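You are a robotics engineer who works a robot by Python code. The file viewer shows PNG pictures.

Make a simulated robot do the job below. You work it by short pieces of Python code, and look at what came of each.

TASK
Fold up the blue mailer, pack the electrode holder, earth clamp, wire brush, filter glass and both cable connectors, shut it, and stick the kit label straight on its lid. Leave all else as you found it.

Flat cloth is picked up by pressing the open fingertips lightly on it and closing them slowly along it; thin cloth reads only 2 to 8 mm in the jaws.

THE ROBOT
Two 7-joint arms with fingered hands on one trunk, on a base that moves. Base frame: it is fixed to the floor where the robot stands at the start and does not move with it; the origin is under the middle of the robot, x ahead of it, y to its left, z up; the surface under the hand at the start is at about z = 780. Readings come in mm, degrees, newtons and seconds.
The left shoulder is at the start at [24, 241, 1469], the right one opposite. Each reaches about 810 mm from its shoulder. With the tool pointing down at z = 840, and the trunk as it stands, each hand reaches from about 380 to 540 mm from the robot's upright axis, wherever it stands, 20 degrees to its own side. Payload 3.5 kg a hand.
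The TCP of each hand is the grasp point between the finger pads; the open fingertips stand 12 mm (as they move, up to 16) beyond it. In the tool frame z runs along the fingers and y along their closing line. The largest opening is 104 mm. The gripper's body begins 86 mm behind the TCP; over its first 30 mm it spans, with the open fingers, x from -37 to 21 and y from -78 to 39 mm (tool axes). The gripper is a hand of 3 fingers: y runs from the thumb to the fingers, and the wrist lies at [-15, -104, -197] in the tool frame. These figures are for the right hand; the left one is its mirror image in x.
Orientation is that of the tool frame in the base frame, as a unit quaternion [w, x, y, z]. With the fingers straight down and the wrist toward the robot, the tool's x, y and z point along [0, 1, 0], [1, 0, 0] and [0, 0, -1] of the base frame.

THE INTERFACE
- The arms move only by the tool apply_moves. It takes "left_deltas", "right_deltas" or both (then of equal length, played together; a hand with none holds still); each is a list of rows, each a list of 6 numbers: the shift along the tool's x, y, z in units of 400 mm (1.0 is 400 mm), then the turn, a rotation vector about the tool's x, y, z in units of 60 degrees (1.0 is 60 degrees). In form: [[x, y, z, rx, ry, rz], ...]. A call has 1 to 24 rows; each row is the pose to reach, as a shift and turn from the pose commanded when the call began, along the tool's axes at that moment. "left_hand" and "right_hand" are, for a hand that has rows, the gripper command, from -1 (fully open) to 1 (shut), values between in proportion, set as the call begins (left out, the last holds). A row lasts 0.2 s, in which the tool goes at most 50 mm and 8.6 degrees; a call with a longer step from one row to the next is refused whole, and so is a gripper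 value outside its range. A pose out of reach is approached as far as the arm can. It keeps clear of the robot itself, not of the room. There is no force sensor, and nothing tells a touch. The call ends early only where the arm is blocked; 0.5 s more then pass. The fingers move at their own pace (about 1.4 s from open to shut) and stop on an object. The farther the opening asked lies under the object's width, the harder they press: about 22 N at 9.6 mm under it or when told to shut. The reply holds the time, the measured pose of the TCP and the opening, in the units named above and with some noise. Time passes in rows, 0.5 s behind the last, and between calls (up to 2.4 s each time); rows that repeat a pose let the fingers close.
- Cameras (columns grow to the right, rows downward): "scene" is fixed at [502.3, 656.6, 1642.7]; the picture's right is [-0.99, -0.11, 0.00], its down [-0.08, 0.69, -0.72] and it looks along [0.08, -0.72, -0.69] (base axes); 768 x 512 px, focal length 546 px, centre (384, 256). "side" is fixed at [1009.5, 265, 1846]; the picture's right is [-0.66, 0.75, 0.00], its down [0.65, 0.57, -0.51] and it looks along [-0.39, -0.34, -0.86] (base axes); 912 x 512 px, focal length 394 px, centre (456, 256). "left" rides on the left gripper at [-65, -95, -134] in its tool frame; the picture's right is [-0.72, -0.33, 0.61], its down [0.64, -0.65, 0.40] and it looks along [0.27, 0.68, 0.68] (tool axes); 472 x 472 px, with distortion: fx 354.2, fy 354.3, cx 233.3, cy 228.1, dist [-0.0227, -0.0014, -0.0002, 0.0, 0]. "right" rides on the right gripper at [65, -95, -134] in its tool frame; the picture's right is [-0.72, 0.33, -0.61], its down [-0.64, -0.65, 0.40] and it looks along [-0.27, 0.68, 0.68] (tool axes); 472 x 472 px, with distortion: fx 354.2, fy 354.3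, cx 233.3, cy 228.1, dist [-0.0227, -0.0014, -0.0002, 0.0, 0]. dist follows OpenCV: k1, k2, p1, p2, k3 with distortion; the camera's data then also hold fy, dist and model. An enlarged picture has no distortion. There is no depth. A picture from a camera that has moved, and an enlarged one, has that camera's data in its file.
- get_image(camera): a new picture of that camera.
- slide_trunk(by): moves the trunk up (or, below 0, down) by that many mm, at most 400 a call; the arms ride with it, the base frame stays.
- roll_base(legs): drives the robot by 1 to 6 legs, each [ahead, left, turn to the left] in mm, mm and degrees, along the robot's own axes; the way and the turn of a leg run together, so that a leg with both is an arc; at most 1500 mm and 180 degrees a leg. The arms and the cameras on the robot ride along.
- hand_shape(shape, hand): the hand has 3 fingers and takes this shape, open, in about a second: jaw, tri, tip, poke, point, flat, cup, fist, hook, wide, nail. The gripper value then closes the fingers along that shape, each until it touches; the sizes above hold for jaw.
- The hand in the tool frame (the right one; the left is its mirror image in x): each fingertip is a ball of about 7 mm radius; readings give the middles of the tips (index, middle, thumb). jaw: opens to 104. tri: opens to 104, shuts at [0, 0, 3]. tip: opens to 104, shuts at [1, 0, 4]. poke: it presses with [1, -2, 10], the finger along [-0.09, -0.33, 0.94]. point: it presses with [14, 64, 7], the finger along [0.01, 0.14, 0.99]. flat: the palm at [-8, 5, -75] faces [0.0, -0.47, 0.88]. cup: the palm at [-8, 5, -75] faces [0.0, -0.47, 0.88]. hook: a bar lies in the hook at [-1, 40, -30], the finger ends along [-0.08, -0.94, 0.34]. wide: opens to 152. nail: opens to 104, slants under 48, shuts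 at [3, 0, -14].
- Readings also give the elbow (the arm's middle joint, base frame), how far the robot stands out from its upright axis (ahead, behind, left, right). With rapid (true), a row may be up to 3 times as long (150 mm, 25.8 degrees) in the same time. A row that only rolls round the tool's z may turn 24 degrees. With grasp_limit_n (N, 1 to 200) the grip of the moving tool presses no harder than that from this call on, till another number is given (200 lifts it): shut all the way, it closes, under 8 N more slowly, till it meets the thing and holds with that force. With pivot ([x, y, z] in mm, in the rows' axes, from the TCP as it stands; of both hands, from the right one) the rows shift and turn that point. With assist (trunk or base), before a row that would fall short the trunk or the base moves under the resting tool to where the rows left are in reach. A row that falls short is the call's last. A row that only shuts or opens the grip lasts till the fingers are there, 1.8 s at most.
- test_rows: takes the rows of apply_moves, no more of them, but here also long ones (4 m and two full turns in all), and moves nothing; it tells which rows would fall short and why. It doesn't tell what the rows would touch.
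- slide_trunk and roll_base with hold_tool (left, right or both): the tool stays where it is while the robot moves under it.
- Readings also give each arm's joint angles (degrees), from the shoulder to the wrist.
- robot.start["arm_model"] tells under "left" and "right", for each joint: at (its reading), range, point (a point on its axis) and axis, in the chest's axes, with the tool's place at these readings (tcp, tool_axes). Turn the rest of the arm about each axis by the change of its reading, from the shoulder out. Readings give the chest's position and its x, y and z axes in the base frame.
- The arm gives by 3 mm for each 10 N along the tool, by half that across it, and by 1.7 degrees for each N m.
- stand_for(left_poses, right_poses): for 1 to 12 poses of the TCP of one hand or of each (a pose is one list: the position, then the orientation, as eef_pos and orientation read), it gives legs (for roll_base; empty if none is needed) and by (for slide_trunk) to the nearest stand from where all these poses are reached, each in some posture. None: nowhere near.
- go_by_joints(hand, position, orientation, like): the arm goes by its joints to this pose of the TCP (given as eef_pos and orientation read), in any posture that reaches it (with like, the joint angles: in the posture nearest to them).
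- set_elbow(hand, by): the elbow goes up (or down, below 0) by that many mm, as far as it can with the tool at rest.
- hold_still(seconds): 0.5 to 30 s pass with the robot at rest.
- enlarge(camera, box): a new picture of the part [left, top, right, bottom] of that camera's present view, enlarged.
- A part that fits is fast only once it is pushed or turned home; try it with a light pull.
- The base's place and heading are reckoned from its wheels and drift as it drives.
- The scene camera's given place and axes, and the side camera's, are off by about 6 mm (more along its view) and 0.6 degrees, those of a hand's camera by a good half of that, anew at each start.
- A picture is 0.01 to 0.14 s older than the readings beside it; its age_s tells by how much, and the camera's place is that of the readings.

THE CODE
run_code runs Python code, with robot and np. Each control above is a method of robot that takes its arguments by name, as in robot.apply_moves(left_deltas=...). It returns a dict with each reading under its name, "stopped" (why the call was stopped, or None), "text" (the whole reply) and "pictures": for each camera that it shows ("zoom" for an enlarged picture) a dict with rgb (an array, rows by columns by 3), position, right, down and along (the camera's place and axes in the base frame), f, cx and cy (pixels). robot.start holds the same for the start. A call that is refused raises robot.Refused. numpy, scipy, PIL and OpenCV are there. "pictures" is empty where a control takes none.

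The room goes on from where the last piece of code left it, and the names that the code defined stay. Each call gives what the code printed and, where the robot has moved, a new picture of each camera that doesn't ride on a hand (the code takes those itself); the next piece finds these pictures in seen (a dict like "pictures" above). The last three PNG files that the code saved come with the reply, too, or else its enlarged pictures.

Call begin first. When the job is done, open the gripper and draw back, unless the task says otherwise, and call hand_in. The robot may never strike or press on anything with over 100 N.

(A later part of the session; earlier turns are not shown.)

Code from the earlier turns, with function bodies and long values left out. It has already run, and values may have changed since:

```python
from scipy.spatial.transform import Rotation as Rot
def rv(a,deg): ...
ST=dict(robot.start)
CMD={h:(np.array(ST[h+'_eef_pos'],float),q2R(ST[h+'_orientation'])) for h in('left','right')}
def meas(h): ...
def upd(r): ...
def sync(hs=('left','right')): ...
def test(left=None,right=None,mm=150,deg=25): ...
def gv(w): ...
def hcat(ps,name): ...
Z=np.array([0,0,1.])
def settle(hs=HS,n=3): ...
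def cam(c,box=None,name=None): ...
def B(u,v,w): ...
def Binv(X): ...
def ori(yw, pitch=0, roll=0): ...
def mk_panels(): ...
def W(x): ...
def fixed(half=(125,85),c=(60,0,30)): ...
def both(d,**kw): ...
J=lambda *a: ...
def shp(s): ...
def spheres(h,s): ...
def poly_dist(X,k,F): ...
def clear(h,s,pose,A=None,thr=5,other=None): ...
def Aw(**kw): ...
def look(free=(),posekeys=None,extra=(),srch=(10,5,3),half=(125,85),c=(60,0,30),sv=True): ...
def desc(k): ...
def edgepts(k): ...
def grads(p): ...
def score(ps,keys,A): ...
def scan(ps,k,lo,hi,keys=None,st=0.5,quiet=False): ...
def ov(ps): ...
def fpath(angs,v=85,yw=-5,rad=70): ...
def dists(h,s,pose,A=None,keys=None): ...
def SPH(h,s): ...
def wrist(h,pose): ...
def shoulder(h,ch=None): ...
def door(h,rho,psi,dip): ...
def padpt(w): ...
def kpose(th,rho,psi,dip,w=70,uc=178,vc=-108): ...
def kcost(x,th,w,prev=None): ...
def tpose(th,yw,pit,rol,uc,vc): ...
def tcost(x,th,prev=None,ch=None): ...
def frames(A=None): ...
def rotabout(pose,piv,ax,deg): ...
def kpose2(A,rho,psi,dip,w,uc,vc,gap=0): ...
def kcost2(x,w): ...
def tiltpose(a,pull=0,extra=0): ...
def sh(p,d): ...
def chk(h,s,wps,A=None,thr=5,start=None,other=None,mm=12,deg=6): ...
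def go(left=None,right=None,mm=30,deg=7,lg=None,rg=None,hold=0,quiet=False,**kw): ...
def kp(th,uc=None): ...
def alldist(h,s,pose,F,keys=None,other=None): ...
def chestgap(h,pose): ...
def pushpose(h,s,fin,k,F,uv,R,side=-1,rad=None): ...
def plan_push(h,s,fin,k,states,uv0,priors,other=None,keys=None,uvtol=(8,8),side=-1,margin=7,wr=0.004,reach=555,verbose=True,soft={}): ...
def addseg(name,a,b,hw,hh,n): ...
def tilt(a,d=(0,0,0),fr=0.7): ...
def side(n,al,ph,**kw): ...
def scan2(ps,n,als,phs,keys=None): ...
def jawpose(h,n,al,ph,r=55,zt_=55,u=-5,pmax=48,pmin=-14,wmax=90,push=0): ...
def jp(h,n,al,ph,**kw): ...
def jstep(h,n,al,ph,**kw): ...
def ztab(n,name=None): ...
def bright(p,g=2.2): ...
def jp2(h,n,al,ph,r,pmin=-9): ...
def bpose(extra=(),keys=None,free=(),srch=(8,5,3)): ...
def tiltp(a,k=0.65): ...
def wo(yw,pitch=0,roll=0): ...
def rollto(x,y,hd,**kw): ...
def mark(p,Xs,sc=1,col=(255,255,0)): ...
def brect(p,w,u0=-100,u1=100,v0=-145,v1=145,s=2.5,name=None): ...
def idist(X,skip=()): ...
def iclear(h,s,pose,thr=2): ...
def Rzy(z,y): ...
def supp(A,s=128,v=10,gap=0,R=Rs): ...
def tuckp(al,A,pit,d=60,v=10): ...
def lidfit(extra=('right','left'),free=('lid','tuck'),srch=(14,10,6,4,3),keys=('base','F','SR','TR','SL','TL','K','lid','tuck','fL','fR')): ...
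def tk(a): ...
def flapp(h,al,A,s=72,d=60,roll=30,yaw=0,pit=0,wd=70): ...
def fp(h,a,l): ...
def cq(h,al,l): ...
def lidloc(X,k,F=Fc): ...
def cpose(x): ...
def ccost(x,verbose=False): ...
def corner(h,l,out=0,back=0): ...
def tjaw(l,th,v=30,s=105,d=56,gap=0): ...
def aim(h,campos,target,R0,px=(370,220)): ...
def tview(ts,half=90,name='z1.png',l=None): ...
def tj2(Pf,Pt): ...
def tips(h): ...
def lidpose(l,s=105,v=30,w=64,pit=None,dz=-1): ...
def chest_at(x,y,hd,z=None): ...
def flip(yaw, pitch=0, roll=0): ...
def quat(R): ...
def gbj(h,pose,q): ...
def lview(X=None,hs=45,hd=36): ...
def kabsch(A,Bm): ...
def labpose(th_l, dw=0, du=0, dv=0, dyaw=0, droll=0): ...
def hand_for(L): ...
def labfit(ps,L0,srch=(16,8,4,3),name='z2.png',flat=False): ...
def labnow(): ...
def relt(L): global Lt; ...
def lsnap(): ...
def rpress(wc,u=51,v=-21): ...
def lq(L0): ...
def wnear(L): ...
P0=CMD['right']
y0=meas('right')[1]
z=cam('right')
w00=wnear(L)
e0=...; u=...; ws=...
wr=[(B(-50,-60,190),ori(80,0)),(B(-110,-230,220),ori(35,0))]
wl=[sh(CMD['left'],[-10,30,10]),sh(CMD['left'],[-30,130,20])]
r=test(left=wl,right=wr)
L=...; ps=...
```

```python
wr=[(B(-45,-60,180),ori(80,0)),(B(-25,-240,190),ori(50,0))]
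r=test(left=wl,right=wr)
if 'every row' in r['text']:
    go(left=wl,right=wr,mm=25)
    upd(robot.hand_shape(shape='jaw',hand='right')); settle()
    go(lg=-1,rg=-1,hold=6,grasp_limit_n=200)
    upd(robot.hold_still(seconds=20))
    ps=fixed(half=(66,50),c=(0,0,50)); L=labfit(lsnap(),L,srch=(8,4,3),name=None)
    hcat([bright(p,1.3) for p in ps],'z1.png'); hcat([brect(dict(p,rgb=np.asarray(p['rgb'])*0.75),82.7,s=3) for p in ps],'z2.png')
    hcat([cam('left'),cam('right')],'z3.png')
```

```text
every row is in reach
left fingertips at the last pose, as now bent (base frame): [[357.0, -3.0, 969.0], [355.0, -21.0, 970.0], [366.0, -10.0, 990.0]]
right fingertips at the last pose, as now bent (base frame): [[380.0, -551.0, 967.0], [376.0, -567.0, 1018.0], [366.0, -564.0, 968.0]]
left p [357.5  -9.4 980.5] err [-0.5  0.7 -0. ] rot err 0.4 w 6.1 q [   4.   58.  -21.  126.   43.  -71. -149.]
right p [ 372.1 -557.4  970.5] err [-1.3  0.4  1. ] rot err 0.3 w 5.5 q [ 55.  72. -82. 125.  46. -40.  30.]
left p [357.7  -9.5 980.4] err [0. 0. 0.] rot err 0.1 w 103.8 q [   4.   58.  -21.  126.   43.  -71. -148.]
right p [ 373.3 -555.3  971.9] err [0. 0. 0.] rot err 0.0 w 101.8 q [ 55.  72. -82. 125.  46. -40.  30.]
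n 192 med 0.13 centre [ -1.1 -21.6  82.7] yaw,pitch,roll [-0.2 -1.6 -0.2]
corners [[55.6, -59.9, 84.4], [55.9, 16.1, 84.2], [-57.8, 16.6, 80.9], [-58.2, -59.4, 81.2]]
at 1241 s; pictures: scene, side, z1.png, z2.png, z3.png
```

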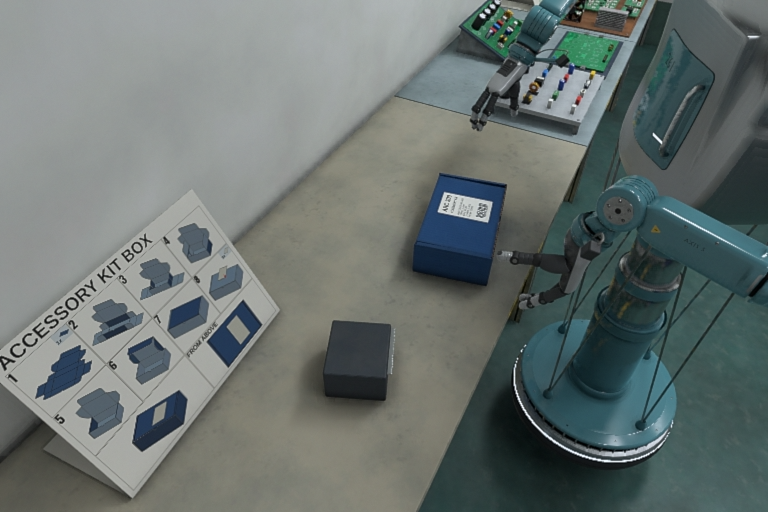

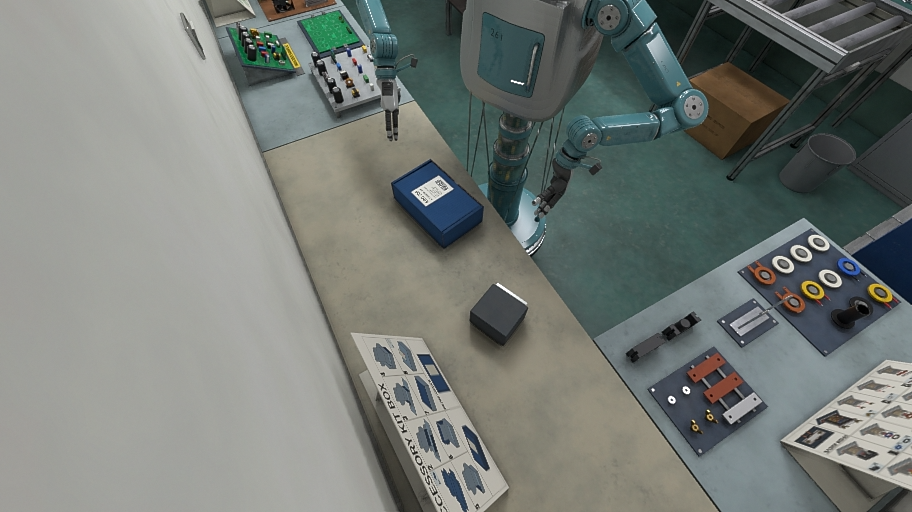

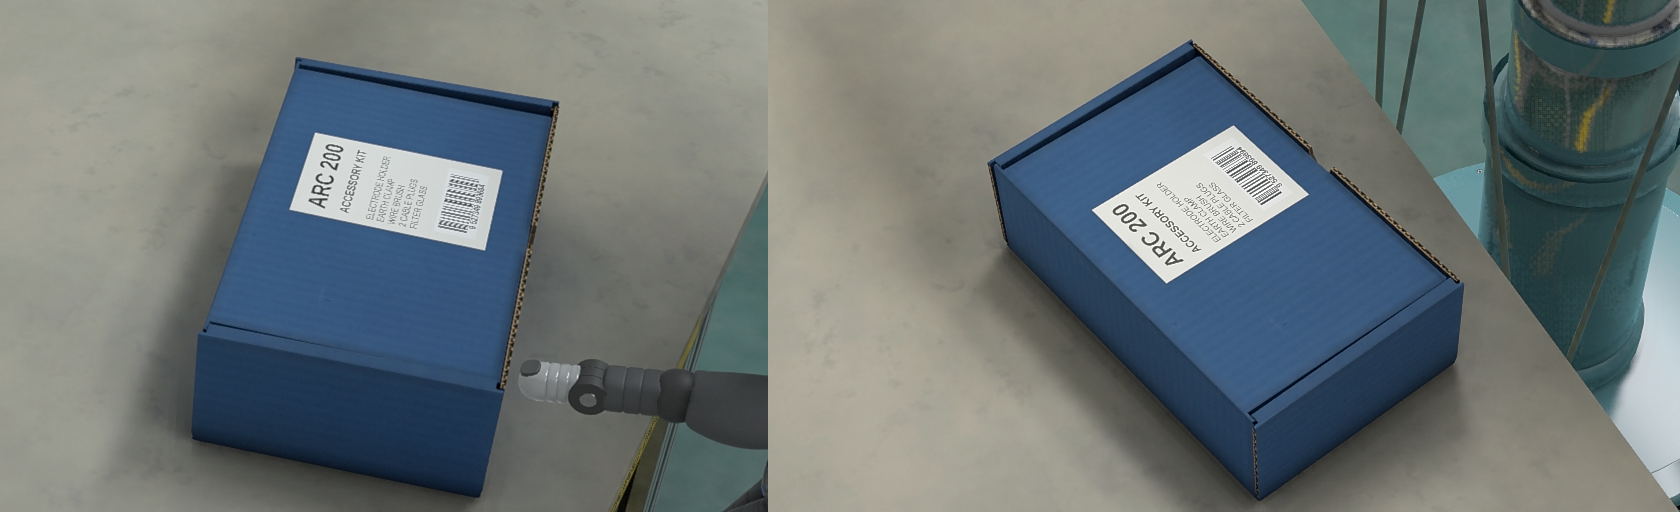

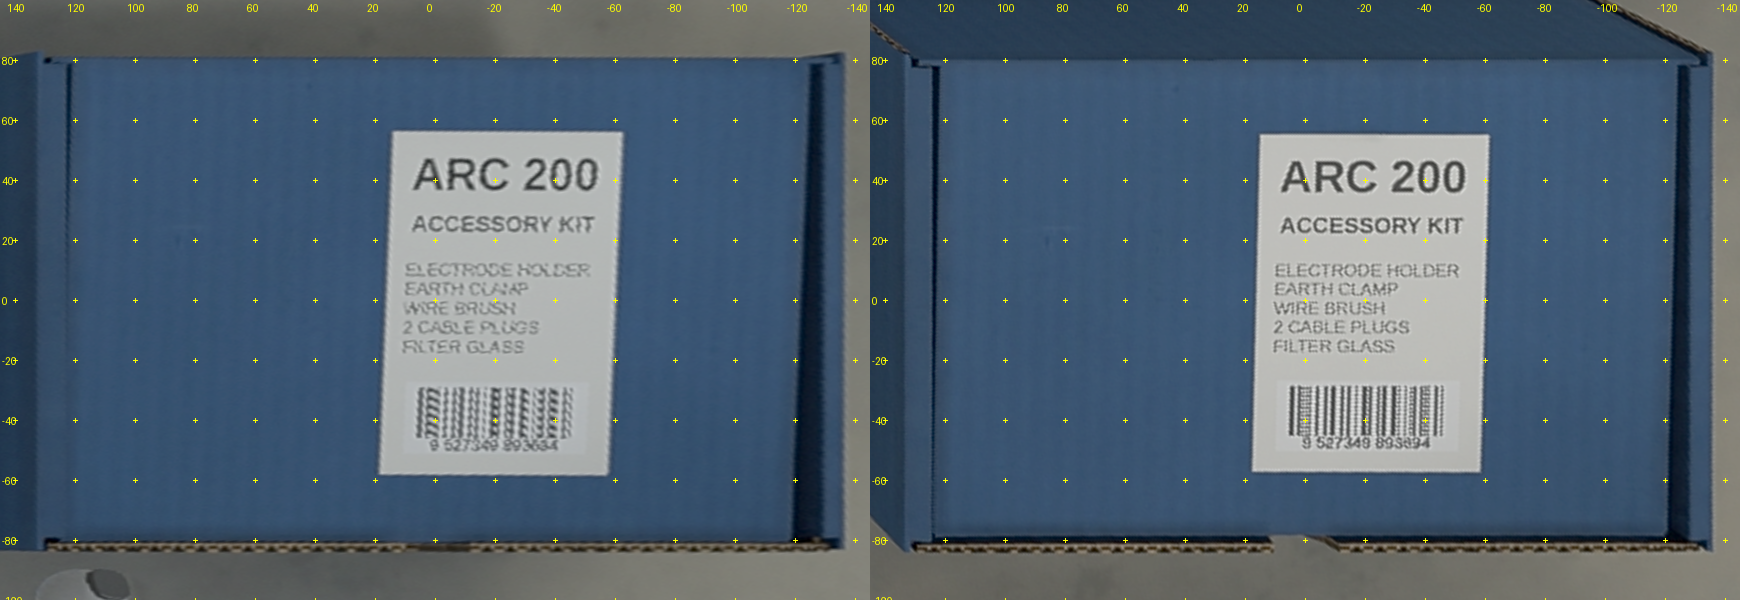

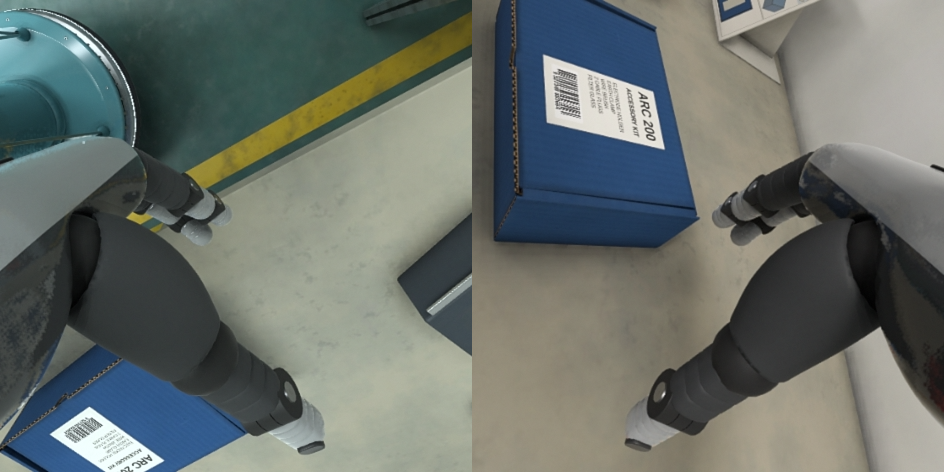

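```python
r=upd(robot.roll_base(legs=[[-120,30,0]])); sync(); print(r['stopped'],r['robot x, y, heading'])
hcat([robot.start['pictures']['scene']['rgb'],cam('scene')['rgb']],'z1.png')
hcat([robot.start['pictures']['side']['rgb'],cam('side')['rgb']],'z2.png')
L=labfit(lsnap(),L,srch=(8,4,3),name=None)
```

```text
None [-154.6, -328.2, 5.2]
n 192 med 0.12 centre [ -1.1 -21.6  82.7] yaw,pitch,roll [-0.3 -1.6 -0.2]
corners [[55.6, -59.9, 84.4], [55.9, 16.1, 84.2], [-57.8, 16.6, 80.9], [-58.2, -59.4, 81.2]]
at 1242 s; pictures: scene, side, z1.png, z2.png
```

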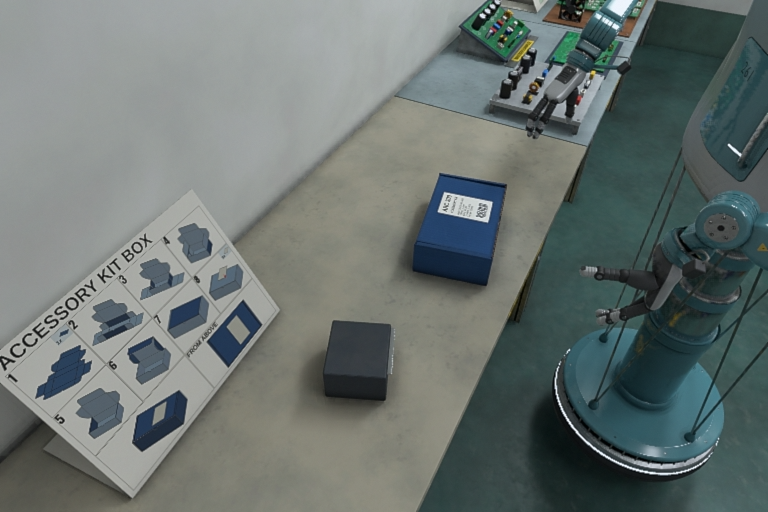

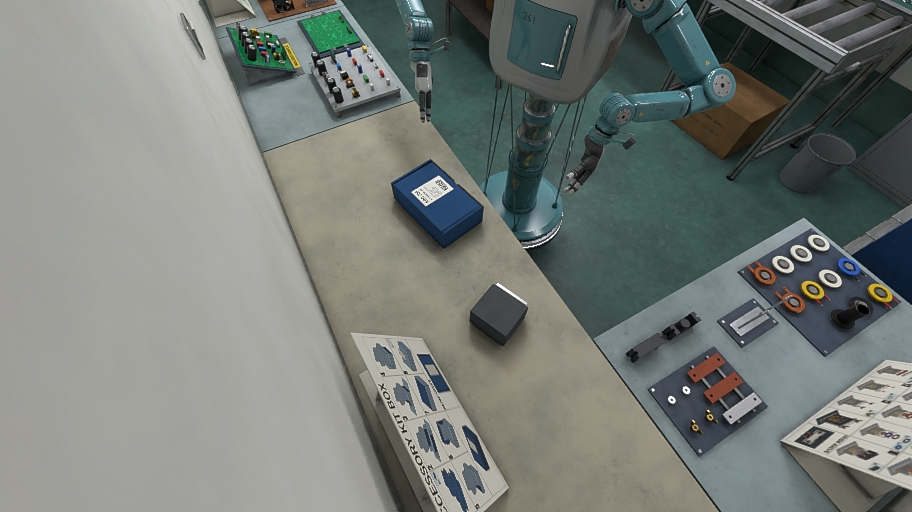

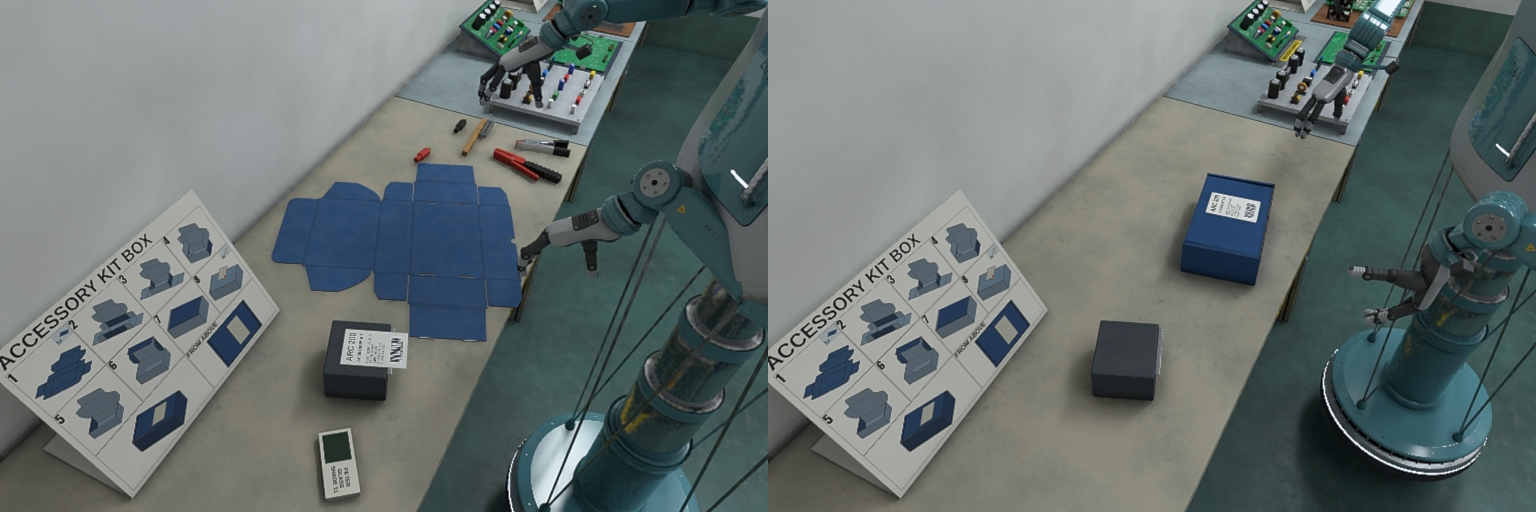

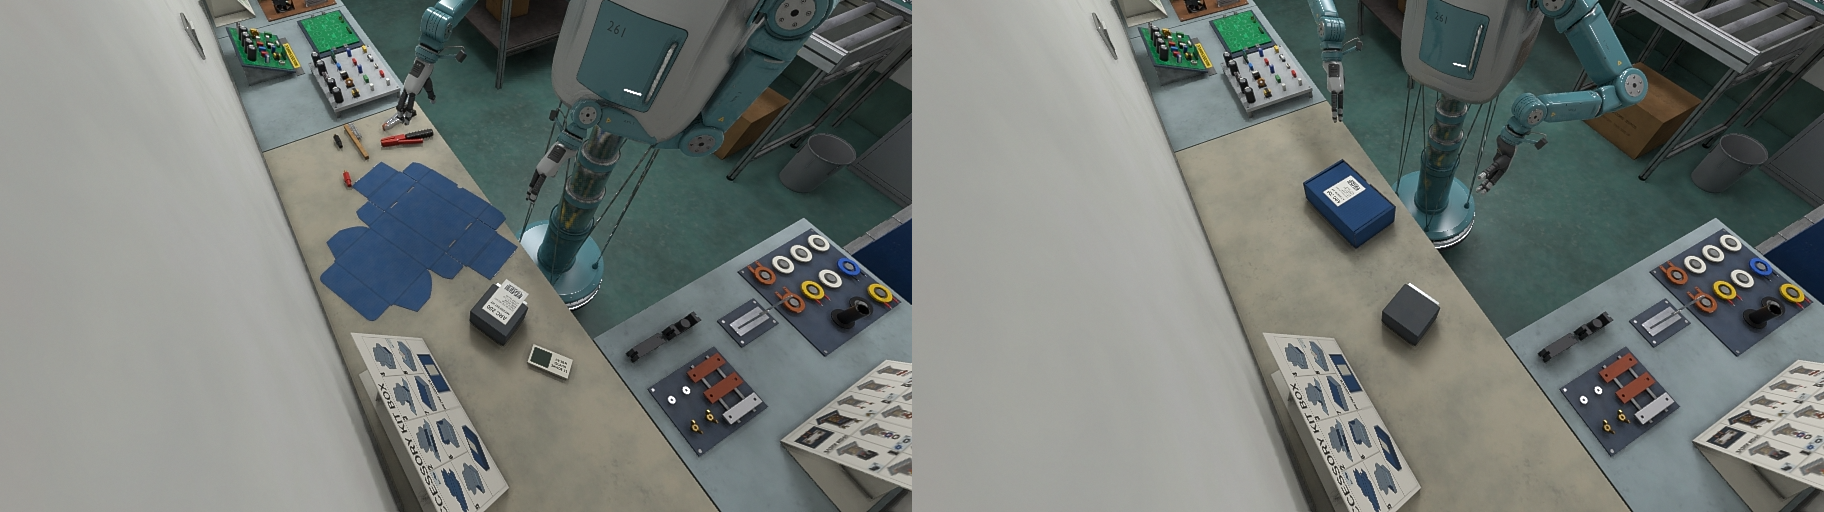

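Request:
hand_in()

```text
Handed in.
```

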